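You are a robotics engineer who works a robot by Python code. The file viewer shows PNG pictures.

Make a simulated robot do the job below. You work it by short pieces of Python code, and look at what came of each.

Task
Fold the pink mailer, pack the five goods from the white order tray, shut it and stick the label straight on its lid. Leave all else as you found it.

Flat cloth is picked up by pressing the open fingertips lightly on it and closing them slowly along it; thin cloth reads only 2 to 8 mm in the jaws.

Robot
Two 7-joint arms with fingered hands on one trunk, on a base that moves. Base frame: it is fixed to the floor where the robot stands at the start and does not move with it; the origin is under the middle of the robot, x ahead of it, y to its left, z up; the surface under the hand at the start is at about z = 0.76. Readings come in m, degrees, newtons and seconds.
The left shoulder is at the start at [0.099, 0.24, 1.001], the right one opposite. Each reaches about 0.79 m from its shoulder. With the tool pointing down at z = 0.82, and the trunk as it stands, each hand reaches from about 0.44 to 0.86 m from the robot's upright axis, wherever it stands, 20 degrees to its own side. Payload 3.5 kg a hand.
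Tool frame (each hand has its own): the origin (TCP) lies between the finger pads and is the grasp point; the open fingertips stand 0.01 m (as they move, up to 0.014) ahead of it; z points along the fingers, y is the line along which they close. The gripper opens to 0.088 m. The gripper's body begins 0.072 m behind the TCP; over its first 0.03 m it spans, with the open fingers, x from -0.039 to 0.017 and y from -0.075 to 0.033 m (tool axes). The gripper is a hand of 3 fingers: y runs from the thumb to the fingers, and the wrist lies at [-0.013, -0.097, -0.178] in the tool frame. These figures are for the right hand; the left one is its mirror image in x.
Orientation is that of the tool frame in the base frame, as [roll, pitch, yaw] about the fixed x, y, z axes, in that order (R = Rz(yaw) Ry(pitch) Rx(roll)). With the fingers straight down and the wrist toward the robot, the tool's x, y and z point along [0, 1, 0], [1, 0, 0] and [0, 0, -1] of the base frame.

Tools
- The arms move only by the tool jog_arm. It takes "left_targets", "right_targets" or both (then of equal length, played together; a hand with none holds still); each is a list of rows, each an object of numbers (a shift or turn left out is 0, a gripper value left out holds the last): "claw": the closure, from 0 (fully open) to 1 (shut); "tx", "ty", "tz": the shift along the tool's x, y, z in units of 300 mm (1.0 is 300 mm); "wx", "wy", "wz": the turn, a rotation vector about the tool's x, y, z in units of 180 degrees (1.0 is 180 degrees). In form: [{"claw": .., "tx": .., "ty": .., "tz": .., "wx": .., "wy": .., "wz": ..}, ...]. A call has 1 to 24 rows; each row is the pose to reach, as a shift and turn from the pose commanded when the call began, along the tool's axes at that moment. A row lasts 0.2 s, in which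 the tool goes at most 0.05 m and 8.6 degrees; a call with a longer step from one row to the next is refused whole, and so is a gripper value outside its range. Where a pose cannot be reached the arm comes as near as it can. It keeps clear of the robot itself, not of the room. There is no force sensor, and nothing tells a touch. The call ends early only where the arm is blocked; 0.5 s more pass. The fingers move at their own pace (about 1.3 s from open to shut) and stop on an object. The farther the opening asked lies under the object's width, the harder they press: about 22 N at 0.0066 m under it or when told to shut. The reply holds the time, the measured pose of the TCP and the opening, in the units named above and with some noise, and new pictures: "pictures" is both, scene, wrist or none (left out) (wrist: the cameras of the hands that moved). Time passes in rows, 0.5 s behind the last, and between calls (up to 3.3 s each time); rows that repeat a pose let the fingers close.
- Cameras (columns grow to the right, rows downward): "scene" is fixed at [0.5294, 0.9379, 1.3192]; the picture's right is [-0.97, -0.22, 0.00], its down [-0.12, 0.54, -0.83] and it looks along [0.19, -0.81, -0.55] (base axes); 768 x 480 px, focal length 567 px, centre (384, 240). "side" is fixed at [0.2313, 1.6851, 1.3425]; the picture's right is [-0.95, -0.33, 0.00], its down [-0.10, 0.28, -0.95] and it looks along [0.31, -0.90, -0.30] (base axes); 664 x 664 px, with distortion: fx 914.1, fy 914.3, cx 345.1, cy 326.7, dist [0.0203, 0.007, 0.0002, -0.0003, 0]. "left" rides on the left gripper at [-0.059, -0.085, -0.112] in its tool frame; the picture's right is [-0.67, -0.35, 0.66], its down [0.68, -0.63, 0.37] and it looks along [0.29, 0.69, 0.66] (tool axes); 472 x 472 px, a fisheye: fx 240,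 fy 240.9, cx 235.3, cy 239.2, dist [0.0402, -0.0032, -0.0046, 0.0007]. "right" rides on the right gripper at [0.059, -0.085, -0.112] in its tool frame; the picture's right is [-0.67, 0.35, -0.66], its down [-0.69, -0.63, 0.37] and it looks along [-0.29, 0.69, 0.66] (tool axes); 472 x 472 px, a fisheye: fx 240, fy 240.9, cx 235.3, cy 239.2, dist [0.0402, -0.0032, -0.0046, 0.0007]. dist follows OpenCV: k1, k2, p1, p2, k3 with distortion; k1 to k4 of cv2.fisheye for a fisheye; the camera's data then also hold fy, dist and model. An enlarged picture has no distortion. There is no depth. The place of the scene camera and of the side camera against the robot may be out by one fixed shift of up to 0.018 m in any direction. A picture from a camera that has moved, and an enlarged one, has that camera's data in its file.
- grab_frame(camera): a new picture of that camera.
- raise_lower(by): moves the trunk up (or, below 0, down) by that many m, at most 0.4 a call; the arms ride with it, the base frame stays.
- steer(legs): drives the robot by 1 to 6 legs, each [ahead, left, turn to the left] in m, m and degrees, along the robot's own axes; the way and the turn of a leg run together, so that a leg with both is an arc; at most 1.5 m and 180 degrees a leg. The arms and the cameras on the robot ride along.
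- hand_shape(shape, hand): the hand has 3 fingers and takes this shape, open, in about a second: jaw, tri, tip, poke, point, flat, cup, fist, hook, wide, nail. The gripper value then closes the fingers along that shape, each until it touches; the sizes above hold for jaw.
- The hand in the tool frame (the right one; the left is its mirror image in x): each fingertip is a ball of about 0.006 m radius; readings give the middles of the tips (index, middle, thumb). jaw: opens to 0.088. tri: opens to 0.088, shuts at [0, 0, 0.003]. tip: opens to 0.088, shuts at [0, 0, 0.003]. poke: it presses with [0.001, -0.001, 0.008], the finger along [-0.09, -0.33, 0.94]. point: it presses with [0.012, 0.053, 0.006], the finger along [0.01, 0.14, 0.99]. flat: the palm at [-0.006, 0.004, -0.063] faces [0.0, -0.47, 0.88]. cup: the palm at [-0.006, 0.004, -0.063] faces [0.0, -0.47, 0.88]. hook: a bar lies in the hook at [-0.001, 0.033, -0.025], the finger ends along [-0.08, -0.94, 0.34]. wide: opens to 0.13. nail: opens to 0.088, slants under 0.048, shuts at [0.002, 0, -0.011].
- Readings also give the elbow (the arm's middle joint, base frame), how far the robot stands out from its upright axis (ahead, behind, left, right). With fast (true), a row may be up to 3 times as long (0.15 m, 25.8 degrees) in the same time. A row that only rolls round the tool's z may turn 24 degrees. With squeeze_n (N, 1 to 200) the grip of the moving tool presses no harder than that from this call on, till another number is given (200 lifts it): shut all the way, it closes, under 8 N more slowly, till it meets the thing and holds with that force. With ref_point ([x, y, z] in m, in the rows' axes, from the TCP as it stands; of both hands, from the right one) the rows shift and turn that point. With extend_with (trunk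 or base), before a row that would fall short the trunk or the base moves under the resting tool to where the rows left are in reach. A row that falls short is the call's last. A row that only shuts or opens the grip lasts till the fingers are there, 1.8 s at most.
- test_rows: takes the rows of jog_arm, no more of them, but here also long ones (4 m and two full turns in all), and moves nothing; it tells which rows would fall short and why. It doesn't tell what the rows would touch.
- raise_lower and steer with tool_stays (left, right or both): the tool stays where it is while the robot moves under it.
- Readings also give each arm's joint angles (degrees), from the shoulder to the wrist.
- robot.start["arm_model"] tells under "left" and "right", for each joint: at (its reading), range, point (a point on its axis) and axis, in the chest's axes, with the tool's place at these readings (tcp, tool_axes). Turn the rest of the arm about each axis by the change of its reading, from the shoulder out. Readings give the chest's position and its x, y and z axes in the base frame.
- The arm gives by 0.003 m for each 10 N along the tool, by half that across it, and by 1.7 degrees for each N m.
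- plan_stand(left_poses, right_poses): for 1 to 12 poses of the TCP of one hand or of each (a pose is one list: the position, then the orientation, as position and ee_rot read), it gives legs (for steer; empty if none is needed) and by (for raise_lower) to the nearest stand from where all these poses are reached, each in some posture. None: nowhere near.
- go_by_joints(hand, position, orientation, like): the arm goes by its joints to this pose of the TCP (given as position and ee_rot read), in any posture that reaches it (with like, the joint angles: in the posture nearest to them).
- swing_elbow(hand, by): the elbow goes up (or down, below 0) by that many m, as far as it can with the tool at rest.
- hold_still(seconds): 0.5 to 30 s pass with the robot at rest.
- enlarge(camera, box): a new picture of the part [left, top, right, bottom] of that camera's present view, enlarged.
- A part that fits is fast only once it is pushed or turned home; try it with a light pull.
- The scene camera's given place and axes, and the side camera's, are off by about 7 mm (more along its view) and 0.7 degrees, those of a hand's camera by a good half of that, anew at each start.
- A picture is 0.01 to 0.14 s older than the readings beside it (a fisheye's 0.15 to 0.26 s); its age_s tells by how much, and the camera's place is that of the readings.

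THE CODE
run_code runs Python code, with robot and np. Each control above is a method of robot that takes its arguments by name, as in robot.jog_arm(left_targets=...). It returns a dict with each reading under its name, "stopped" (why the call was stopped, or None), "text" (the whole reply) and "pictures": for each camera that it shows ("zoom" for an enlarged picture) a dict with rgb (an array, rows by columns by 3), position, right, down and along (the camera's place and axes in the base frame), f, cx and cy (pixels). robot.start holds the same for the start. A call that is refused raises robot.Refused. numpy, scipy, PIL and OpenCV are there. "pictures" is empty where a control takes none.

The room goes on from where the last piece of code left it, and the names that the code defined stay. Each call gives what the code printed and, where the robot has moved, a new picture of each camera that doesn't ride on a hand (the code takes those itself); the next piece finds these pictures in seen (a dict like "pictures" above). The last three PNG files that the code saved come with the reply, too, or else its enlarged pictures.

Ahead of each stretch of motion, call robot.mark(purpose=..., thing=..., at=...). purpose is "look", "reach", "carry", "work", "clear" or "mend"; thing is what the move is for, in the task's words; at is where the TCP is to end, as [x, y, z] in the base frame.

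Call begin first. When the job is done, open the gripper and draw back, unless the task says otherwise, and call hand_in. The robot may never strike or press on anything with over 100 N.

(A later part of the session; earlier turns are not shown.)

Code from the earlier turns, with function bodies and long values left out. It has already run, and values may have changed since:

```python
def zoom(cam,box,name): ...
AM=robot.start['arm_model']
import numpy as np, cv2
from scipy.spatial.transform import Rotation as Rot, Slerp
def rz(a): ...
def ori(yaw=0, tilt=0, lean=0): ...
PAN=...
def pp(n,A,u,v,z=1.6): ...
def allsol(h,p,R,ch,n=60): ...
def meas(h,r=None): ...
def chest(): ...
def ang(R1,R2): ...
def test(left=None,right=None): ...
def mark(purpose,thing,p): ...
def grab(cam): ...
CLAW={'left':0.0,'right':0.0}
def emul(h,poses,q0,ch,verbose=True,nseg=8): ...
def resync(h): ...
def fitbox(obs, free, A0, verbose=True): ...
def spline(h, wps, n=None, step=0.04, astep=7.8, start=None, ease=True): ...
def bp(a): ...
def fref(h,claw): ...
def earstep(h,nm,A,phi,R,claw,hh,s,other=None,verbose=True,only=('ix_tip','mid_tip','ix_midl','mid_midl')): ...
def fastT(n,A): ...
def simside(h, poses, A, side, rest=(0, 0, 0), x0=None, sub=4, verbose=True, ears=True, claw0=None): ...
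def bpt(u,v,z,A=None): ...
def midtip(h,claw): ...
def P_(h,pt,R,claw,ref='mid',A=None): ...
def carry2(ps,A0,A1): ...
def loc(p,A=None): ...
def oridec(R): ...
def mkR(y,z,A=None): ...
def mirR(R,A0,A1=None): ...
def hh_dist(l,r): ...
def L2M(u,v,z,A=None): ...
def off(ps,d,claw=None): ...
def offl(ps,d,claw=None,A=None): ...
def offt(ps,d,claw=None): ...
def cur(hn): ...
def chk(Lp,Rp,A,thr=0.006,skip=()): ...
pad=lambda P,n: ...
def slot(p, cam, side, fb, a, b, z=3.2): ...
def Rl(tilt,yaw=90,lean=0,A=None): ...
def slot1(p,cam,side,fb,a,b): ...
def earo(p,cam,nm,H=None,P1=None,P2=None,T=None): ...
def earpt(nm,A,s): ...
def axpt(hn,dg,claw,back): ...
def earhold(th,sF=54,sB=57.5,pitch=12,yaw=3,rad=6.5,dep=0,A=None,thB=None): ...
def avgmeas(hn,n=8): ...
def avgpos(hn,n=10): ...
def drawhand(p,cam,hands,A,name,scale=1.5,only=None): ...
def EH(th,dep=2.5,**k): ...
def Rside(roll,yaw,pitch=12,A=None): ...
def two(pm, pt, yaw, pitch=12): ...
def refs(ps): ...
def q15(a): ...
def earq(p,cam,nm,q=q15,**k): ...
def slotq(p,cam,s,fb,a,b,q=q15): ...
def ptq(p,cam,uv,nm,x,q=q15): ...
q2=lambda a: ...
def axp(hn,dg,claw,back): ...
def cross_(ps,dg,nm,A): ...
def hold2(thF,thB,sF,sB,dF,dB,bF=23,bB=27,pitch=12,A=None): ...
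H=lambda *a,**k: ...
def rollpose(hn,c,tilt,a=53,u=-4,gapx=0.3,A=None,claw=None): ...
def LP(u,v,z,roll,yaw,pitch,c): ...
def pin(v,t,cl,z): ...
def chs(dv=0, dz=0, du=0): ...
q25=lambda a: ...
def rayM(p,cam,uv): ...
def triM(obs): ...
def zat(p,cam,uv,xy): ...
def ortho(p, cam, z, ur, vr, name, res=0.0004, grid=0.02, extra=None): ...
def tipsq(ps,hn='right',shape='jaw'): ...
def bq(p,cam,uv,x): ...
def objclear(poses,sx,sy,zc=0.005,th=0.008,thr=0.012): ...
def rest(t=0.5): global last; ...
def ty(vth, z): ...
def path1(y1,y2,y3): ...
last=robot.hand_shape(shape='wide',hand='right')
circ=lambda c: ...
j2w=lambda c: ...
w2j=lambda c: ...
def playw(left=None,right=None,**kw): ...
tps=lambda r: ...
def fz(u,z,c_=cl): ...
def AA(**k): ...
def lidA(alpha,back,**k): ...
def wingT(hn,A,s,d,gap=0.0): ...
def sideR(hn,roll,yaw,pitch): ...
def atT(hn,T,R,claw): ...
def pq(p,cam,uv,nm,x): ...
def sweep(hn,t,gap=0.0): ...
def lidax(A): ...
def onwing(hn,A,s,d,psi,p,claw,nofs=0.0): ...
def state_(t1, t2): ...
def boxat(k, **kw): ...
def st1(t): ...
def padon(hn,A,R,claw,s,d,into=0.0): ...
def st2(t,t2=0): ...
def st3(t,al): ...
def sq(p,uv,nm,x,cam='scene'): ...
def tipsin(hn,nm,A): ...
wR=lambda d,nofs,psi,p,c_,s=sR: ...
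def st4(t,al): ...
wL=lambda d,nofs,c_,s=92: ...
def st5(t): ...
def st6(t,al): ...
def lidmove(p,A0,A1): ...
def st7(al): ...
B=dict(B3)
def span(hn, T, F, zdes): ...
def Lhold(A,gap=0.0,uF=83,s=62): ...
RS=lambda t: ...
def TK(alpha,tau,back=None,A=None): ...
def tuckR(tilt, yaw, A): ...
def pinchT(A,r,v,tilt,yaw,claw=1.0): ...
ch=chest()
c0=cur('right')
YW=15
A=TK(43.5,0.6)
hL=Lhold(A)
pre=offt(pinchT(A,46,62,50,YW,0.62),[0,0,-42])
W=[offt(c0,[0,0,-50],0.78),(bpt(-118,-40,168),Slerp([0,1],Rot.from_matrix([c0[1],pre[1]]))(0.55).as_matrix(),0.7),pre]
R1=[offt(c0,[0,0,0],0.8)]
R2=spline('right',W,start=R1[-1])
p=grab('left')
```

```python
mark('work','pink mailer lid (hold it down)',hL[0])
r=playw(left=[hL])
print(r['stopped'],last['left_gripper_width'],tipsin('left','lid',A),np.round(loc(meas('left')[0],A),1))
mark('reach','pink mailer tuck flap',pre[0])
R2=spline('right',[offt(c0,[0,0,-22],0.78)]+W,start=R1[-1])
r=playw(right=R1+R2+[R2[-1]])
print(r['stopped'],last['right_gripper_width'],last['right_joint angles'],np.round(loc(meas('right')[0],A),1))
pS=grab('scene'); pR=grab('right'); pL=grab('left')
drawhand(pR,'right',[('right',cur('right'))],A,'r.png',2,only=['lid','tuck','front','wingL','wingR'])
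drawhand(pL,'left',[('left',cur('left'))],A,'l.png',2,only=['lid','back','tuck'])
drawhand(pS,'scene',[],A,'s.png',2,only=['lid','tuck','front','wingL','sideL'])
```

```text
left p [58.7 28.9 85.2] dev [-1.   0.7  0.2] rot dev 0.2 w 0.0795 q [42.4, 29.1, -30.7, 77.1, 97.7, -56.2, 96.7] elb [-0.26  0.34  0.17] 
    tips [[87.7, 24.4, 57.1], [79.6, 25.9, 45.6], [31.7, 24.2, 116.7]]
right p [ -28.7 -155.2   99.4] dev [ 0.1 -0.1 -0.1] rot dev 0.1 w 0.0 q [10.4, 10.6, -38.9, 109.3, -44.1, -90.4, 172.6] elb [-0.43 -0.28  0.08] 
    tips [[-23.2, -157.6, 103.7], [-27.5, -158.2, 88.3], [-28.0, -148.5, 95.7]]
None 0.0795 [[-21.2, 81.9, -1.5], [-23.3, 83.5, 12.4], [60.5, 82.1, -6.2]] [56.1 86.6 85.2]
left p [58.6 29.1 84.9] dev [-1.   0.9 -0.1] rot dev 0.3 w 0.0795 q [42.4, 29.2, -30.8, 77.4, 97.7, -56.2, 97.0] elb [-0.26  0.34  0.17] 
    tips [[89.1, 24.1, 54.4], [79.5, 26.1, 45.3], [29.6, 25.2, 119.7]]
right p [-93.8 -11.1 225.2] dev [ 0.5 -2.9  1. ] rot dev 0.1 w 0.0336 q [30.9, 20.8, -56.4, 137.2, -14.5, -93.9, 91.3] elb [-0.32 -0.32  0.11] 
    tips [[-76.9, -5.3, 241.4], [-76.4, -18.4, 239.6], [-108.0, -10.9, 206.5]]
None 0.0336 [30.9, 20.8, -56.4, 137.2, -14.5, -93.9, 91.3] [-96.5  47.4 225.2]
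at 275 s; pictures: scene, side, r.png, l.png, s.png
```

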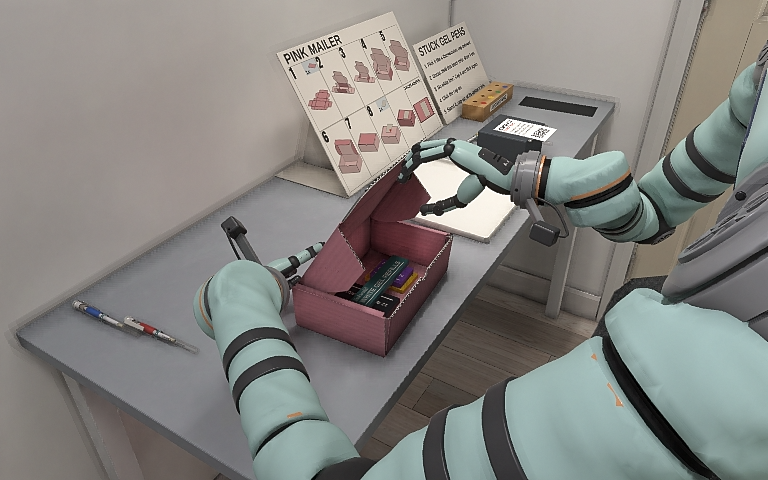

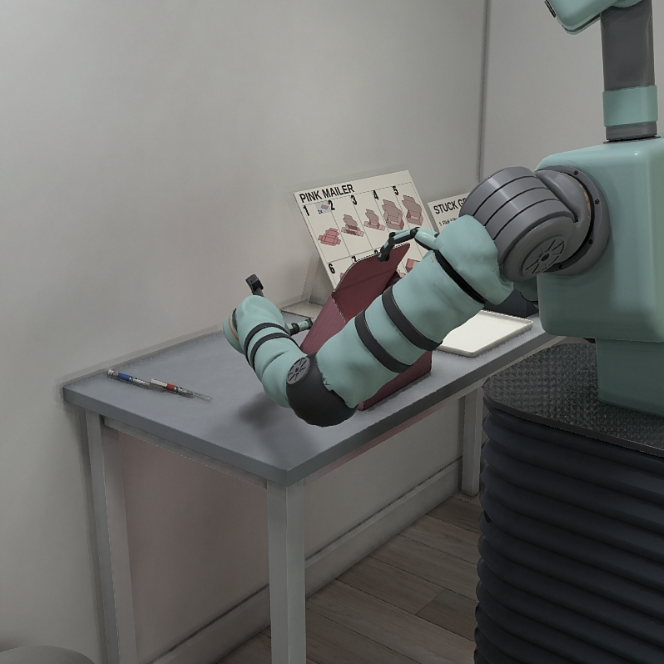

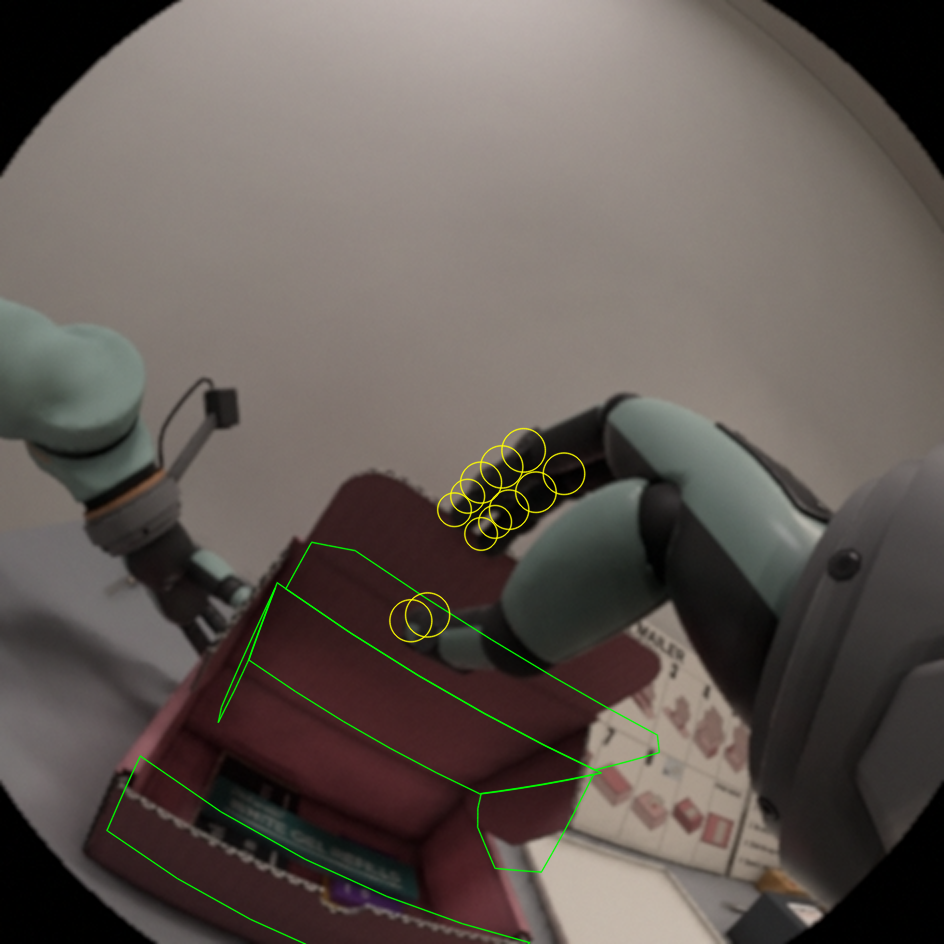

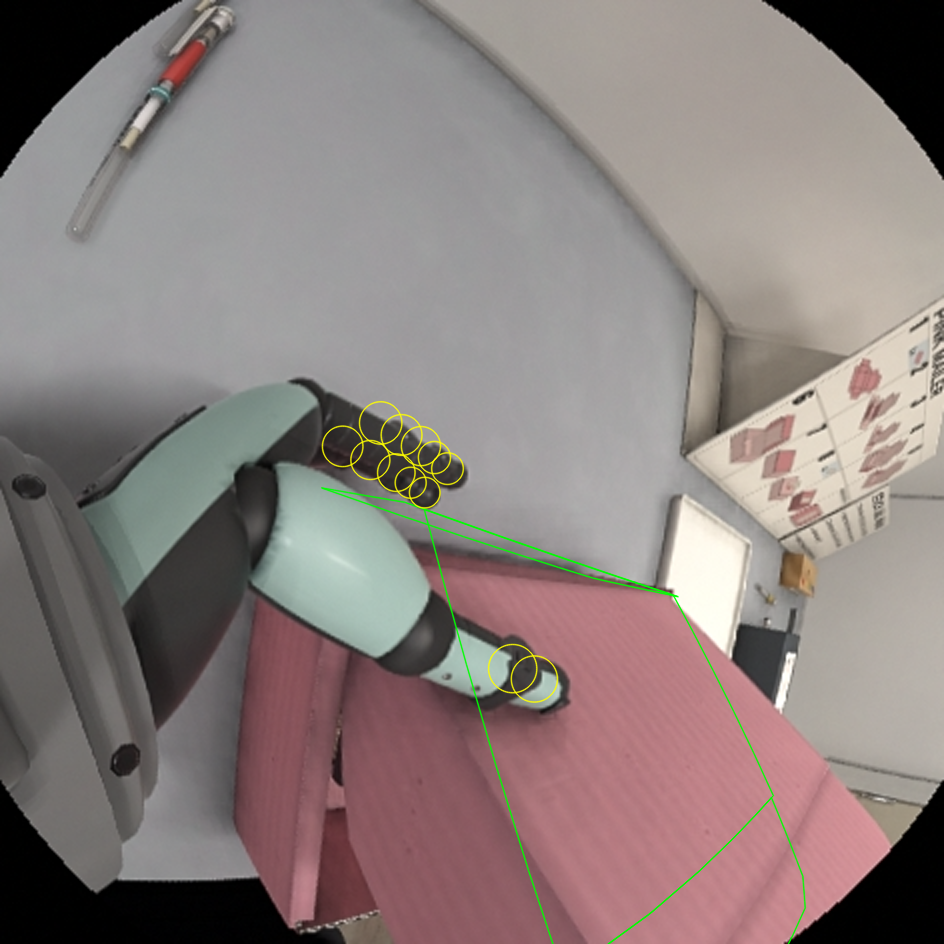

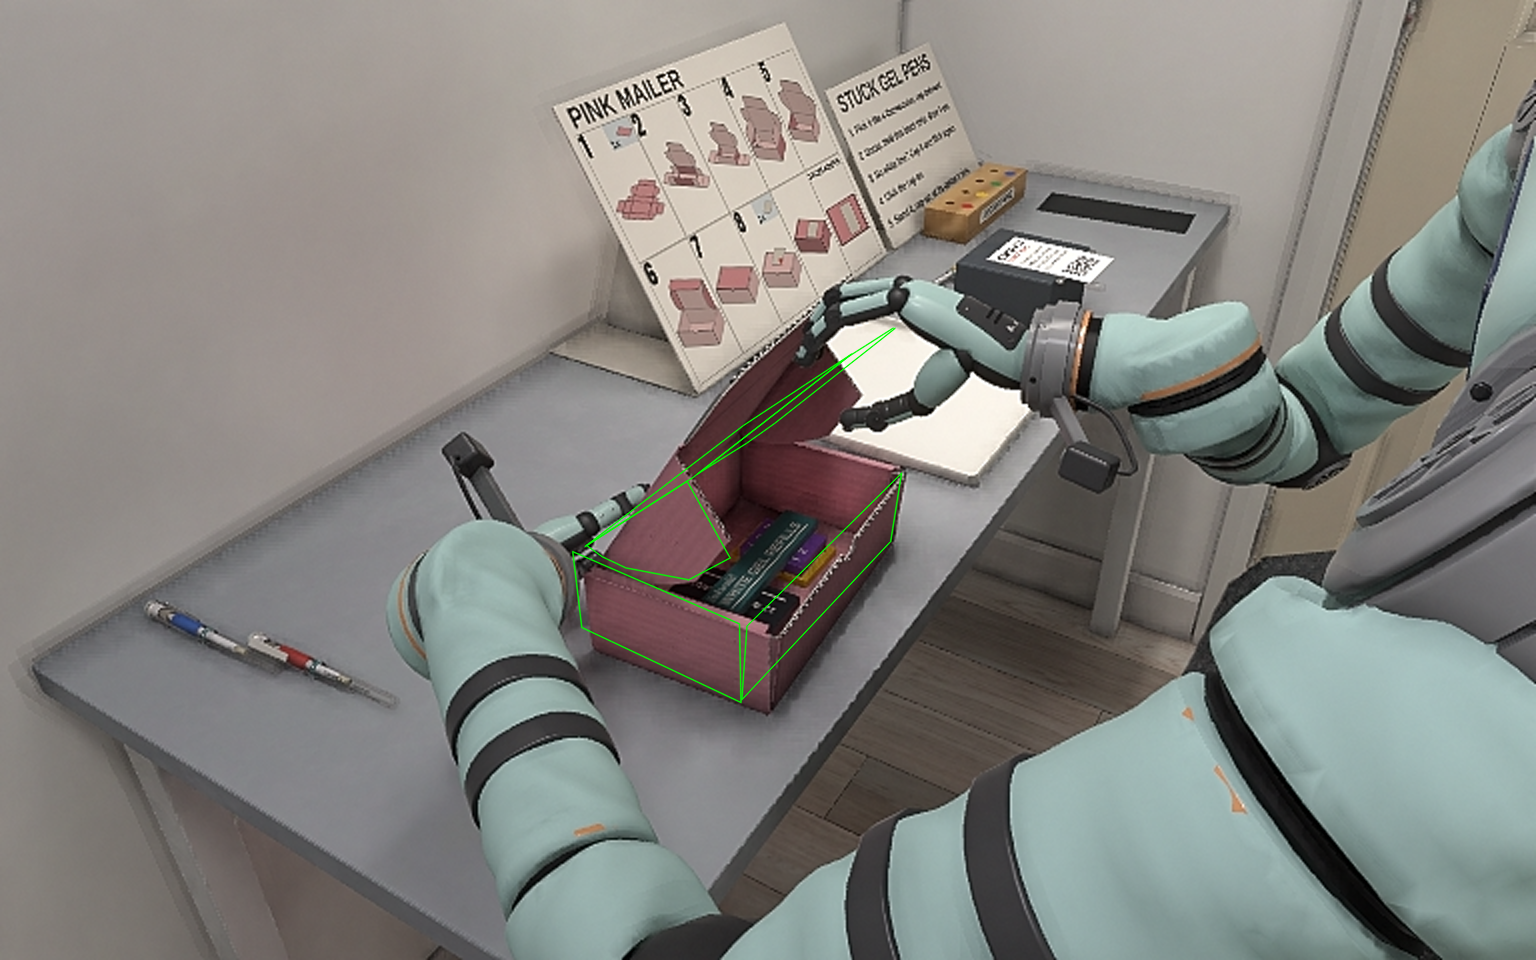

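```python
z1=zoom('scene',[280,170,460,360],'z1.png')
z2=zoom('right',[190,340,330,472],'z2.png')
z3=zoom('left',[100,250,260,470],'z3.png')
```

```text
at 275 s; pictures: z1.png, z2.png, z3.png
```

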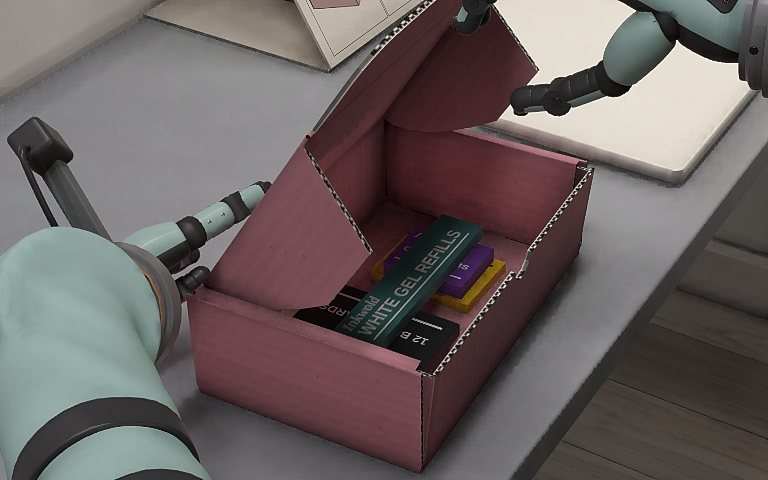

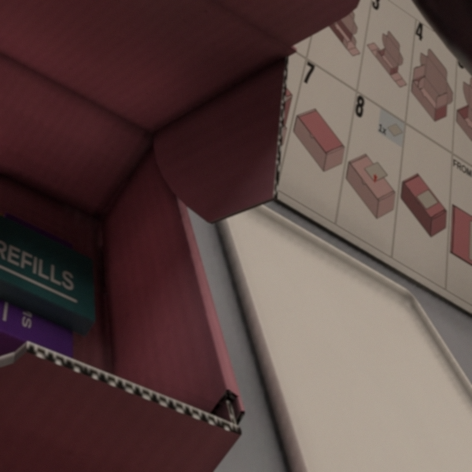

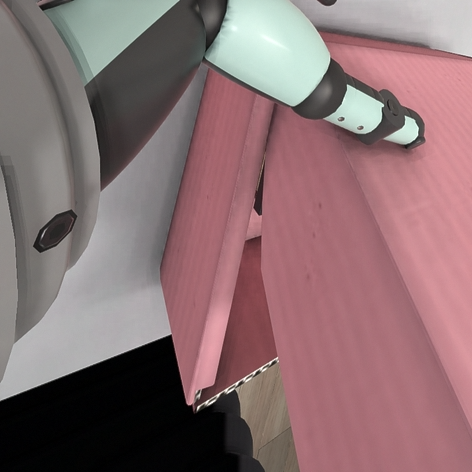

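```python
print(PAN['sideL'],PAN['spineL'],PAN['rollL'],PAN['back'])
O=lambda p,cam,uv,nm,x:[(p,cam,np.array(uv,float),nm,x)]
obs=O(z1,'scene',(434,377),'front',(-138.5,108,1.6))+O(z1,'scene',(590,169),'front',(-138.5,-108,1.6))+O(z1,'scene',(421,471),'base',(-70,110,0))
obs+=O(z1,'scene',(307,137),'lid',(272,100,0))+O(z1,'scene',(372,252),'wingL',(247.5,159,1.6))+O(z1,'scene',(330,305),'wingL',(199,159,1.6))
obs+=O(z1,'scene',(538,69),'wingR',(247.5,-159,1.6))+O(z1,'scene',(498,120),'wingR',(199,-159,1.6))
obs+=O(z2,'right',(286,56),'wingR',(269,-100,1.6))+O(z2,'right',(276,198),'wingR',(247.5,-159,1.6))+O(z2,'right',(214,222),'wingR',(199,-159,1.6))+O(z2,'right',(241,430),'front',(-138.5,-108,1.6))
obs+=pq(pR,'right',(121,773),'front',(-138.5,108,1.6))+pq(pR,'right',(296,540),'lid',(275.5,100,1.6))
obs+=pq(pL,'left',(826,765),'lid',(275.5,-100,0))+pq(pL,'left',(668,592),'lid',(139,-100,0))
A1=fitbox(obs,['du','dv','yaw','back','lid','wingL','wingR','front'],AA(yaw=4,du=-5,lid=35))
print('alpha',180-A1['back']-A1['lid'])
only=['lid','tuck','front','wingL','wingR','sideL','spineR','back']
drawhand(pR,'right',[],A1,'r.png',2,only=only)
drawhand(pL,'left',[],A1,'l.png',2,only=only)
drawhand(z1,'scene',[],A1,'s.png',2,only=only)
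```

```text
('base', (0, 110.5), (1, 0), [(-71, 110.5), (71, 110.5), (71, 180.5), (-71, 180.5)]) ('sideL', (0, 180.5), (1, 0), [(-68, 180.5), (68, 180.5), (68, 186.5), (-68, 186.5)]) ('spineL', (0, 186.5), (1, 0), [(-68, 186.5), (68, 186.5), (64, 253), (-64, 253)]) ('base', (70, 0), (0, -1), [(70, -108), (139, -108), (139, 108), (70, 108)])
{'du': -9.3, 'dv': -51.9, 'yaw': 6.1, 'front': 84.6, 'eFL': 90, 'eFR': 90, 'back': 92.0, 'dz': 0, 'pitch': 0, 'lid': 29.9, 'eBL': 90, 'wingR': 86.3, 'wingL': 86.3, 'eBR': 90, 'sideR': 90, 'spineR': 90, 'rollR': 90, 'sideL': 90, 'spineL': 90, 'rollL': 90, 'tuck': 0.6} [-0.7 -2.1  0.9 -1.6 -0.8  1.6 -2.6  2.8 -0.3  0.9 -0.4 -1.6  0.3  0.9 -0.5 -1.7  2.5 -1.   1.3 -0.4 -2.1  1.5  1.1 -1.2 -1.5  6.6 -1.2 -1.2 -1.   0.2 -1.7
  1.9]
alpha 58.1
at 275 s; pictures: r.png, l.png, s.png
```

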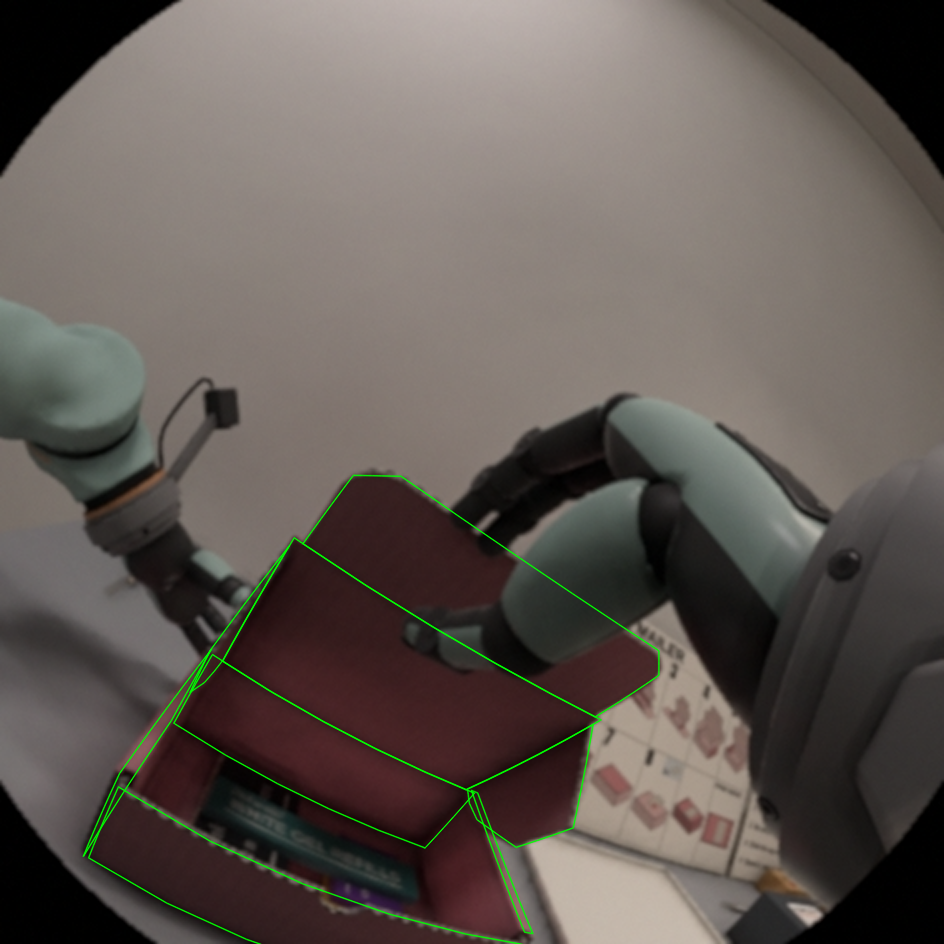

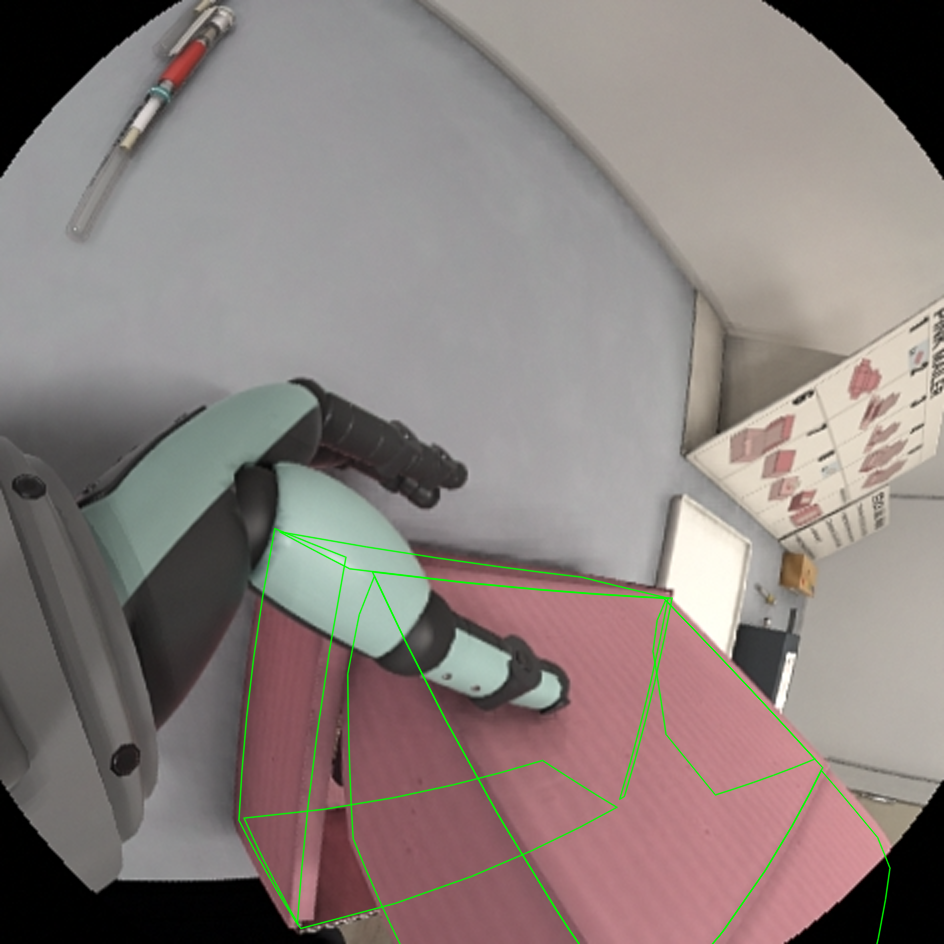

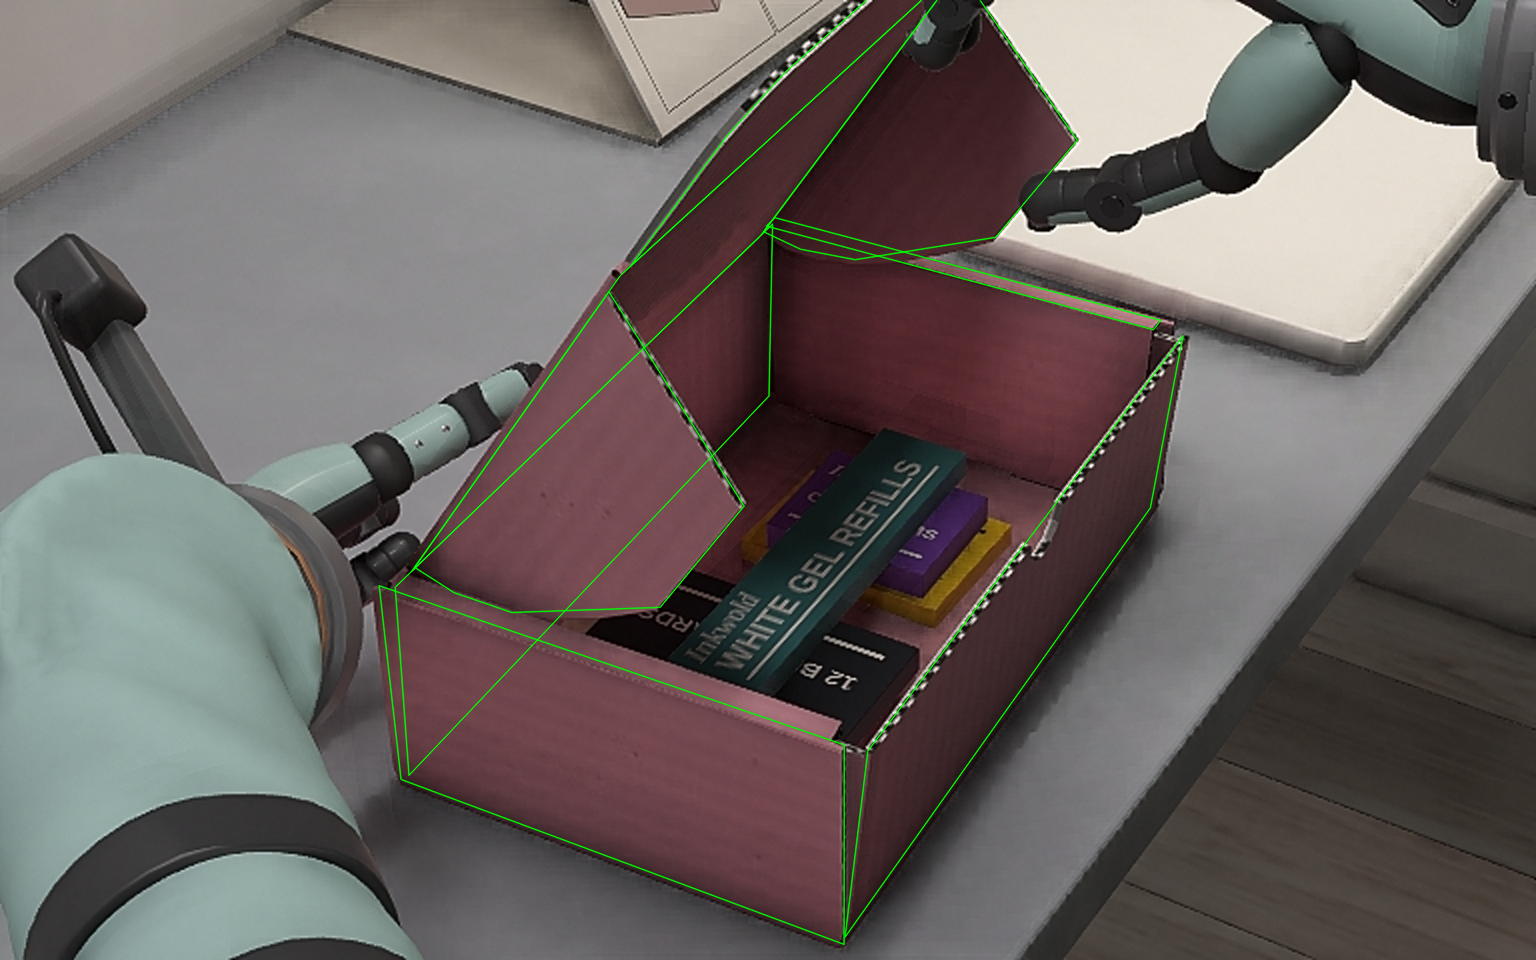

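```python
B=dict(A1); resync('right'); resync('left')
A=TK(58.1,0.6)
g0=offt(pinchT(A,46,64,42,YW,0.68),[0,-1.5,0])
pre2=offt(g0,[0,3,-30],0.62)
Rp=spline('right',[pre2,g0],step=0.025)
chk(None,Rp,A,thr=0.012)
print(test(right=Rp)['text'][:40])
mark('reach','pink mailer tuck flap',g0[0])
r=playw(right=Rp+[(g0[0],g0[1],1.0)])
print(r['stopped'],tipsin('right','tuck',A))
pR=grab('right'); drawhand(pR,'right',[],A,'r.png',2,only=['lid','tuck','front','wingR'])
z1=zoom('scene',[280,130,480,360],'z1.png'); drawhand(z1,'scene',[],A,'z1.png',1.5,only=['lid','tuck','front','wingL','wingR'])
```

```text
0 L [76 73 85] lid:th_tip 1 wingL:th_prox 7 | R [-61  52 247]  | 
1 L [76 73 85]  | R [-45  57 249]  | 
2 L [76 73 85]  | R [-32  63 227] tuck:ix_tip 10 | 
every row is in reach
right fingertips at the last pose, as now bent (base frame): [[0.686, 0.346, 1.0], [0.684, 0.333, 0.996], [0.652, 0.35, 0.969]]
every row is in reach
right fingertips a
left p [58.5 29.  84.9] dev [-0.1 -0.   0. ] rot dev 0.3 w 0.0785 q [42.3, 29.2, -30.8, 77.5, 97.6, -56.2, 96.9] elb [-0.26  0.34  0.17] 
    tips [[88.9, 26.2, 55.4], [79.4, 26.1, 45.3], [30.7, 24.9, 119.1]]
right p [-49.4   8.1 227.2] dev [-1.6  0.5  0.5] rot dev 0.3 w 0.0 q [37.4, 19.1, -46.2, 130.7, 5.3, -90.1, 84.8] elb [-0.28 -0.3   0.13] 
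    tips [[-44.0, 13.5, 229.1], [-40.7, 1.1, 226.2], [-51.1, 8.5, 223.0]]
None [[48.3, 68.7, -3.5], [44.8, 56.1, -3.6], [47.3, 64.5, 6.1]]
at 278 s; pictures: scene, side, r.png, z1.png
```

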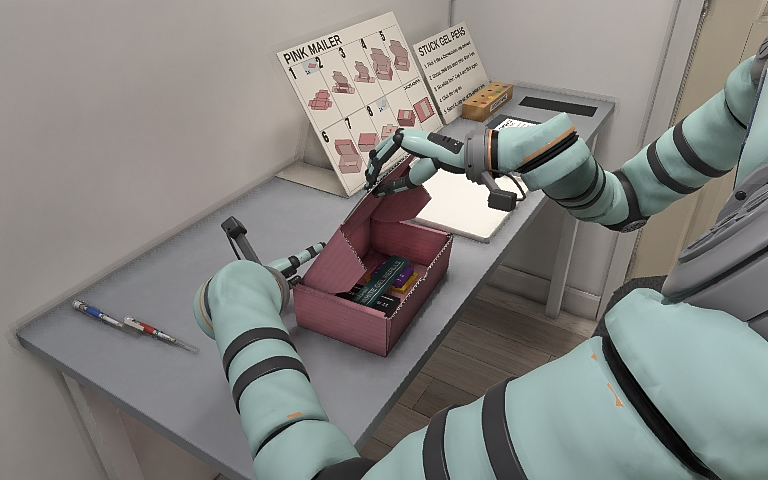

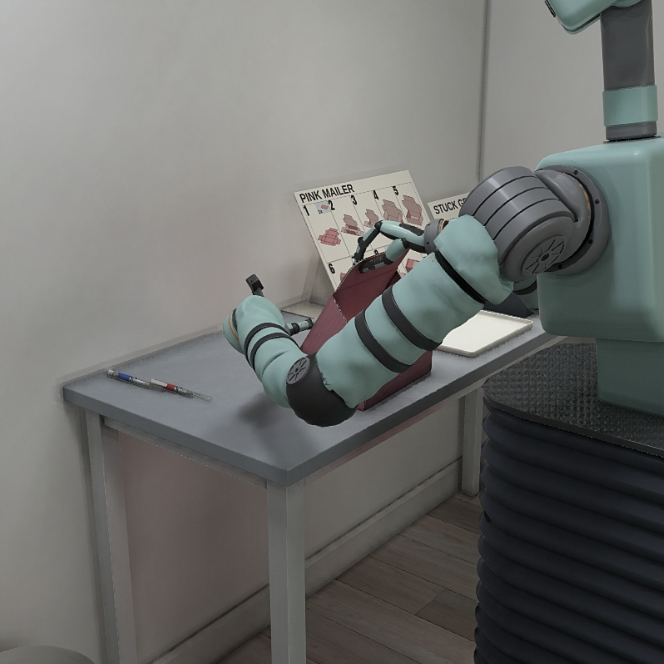

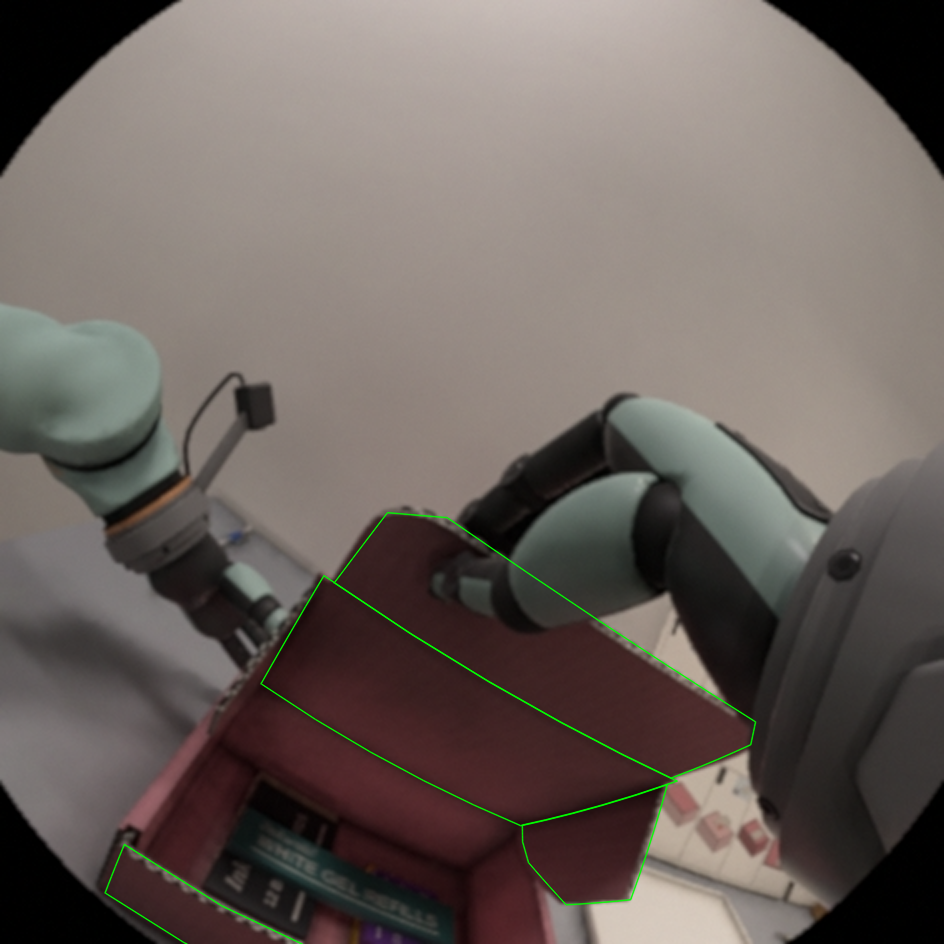

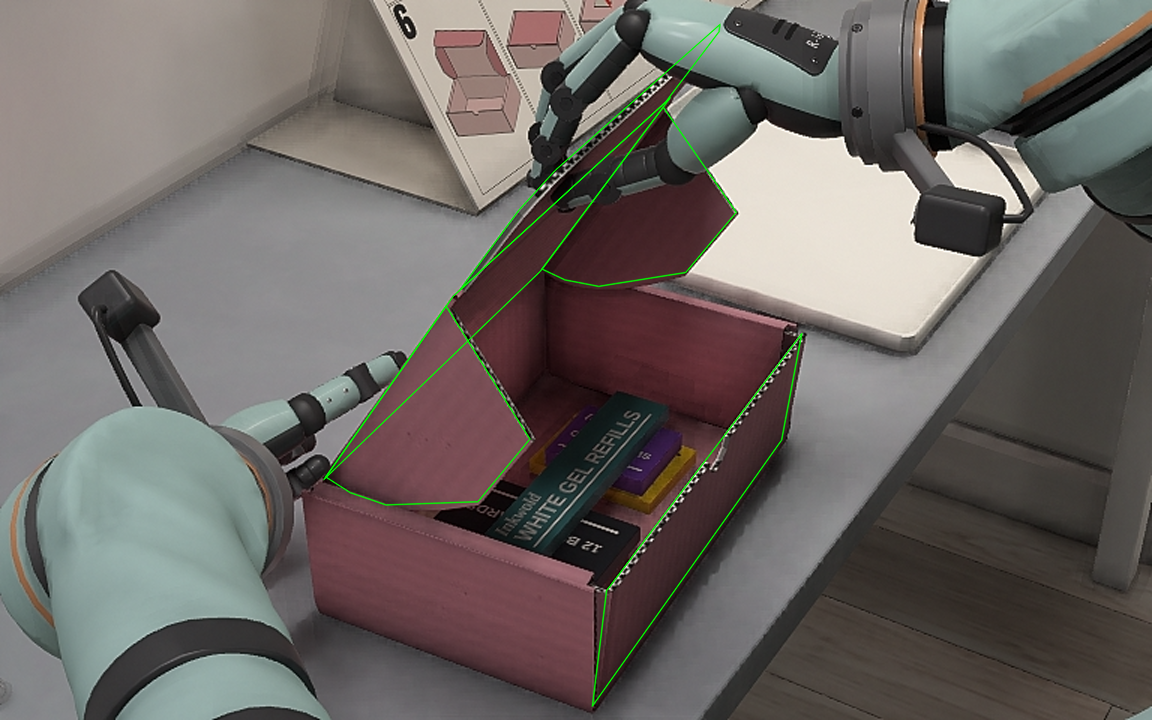

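```python
resync('right')
seq=[(55,2,50),(51.5,4,58),(48.5,8,66),(46.5,13,74),(46,21,81),(45.5,31,86)]
Rp=[pinchT(TK(a,t),46,63,ti,YW) for a,t,ti in seq]
hL=Lhold(TK(46,0),0.002,82.5)
Lp=spline('left',[Lhold(TK(54,0),0.004,92,58),hL],n=4)+[hL]*2
As=[TK(a,t) for a,t,_ in seq]
chk(Lp,Rp,As,thr=0.005,skip=('tuck',))
print([round(x[2],2) for x in Lp]); print(test(left=Lp,right=Rp)['text'][:40])
```

```text
0 L [76 80 87]  | R [-40  62 221]  | 
1 L [73 84 87]  | R [-51  62 213]  | 
2 L [69 86 88]  | R [-60  62 204]  | 
3 L [58 86 86] back:mid_tip 1 lid:th_tip 1 wingL:th_prox 3 sideL:mid_midl 3 | R [-67  62 196]  | 
4 L [58 86 86] back:mid_tip 1 lid:th_prox 2 wingL:th_prox 3 sideL:mid_midl 3 | R [-72  62 189]  | 
5 L [58 86 86] back:mid_tip 1 lid:th_tip 2 wingL:th_prox 4 sideL:mid_midl 3 | R [-75  62 180]  | 
[0.13, 0.12, 0.12, 0.13, 0.13, 0.13]
every row is in reach
left fingertips at the last pose, as now bent (base frame): [[0.787, 0.331, 0.818], [0.777, 0.335, 0.808], [0.733, 0.346, 0.884]]
right fingertips at the last pose, as now bent (base frame): [[0.63, 0.358, 0.944], [0.63, 0.345, 0.943], [0.628, 0.355, 0.934]]
every row is in reach
left fingertips at
at 278 s; pictures: scene, side
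```

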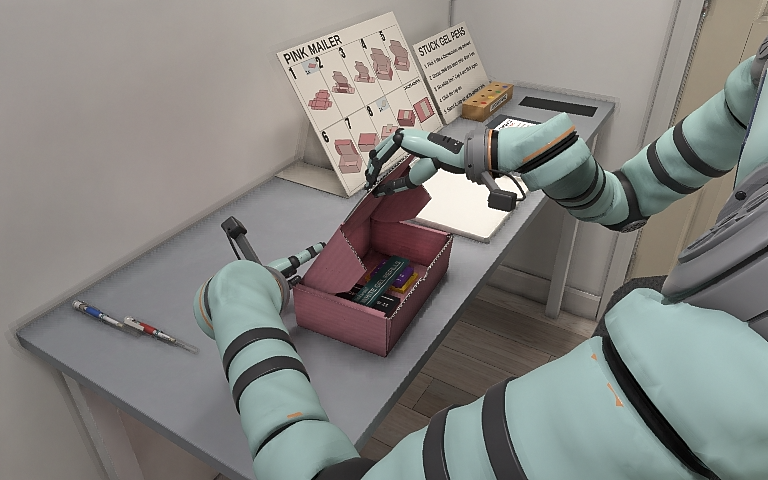

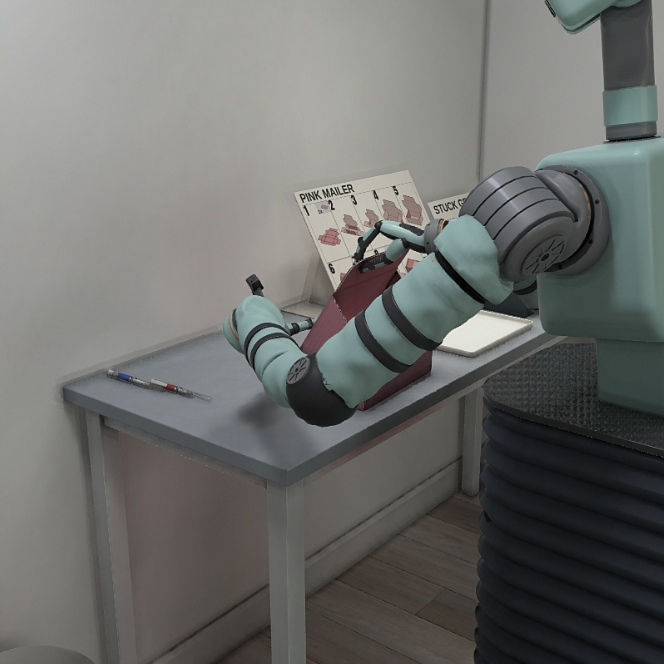

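```python
cl=CLAW['left']
Lp=[(a,b,cl) for a,b,_ in spline('left',[Lhold(TK(52,0),0.004,88,60),hL],n=4)+[hL]*2]
mark('work','pink mailer tuck flap (fold)',Rp[-1][0])
r=playw(left=Lp,right=Rp)
A=As[-1]
print(r['stopped'],tipsin('right','tuck',A),tipsin('left','lid',A))
def looks(A):
    global pR,pL,z1
    pR=grab('right'); drawhand(pR,'right',[],A,'r.png',2,only=['lid','tuck','front','wingR'])
    pL=grab('left'); drawhand(pL,'left',[],A,'l.png',2,only=['lid','tuck','back','sideL','wingL'])
    z1=zoom('scene',[270,160,490,370],'z1.png'); drawhand(z1,'scene',[],A,'z1.png',2,only=['lid','tuck','front','wingL','sideL'])
looks(A)
```

```text
left p [39.1 39.7 87.8] dev [-0.3  0.   1.3] rot dev 0.3 w 0.0786 q [37.4, 32.9, -31.6, 87.8, 88.8, -52.0, 110.5] elb [-0.28  0.36  0.16] 
    tips [[68.2, 39.6, 57.0], [58.3, 40.3, 46.8], [13.3, 33.2, 123.3]]
right p [-92.6   1.8 180.1] dev [-1.6 -0.2 -0. ] rot dev 0.2 w 0.0 q [29.4, 28.1, -69.4, 110.7, -78.0, -75.2, 130.8] elb [-0.33 -0.35  0.12] 
    tips [[-91.2, 7.8, 187.0], [-86.1, -6.3, 185.6], [-91.9, 2.9, 177.2]]
None [[50.2, 68.0, -6.7], [46.5, 53.5, -6.3], [49.1, 63.3, 3.1]] [[-23.2, 82.8, -4.2], [-23.5, 84.5, 9.9], [62.9, 82.2, -11.2]]
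at 279 s; pictures: scene, side, r.png, l.png, z1.png
```

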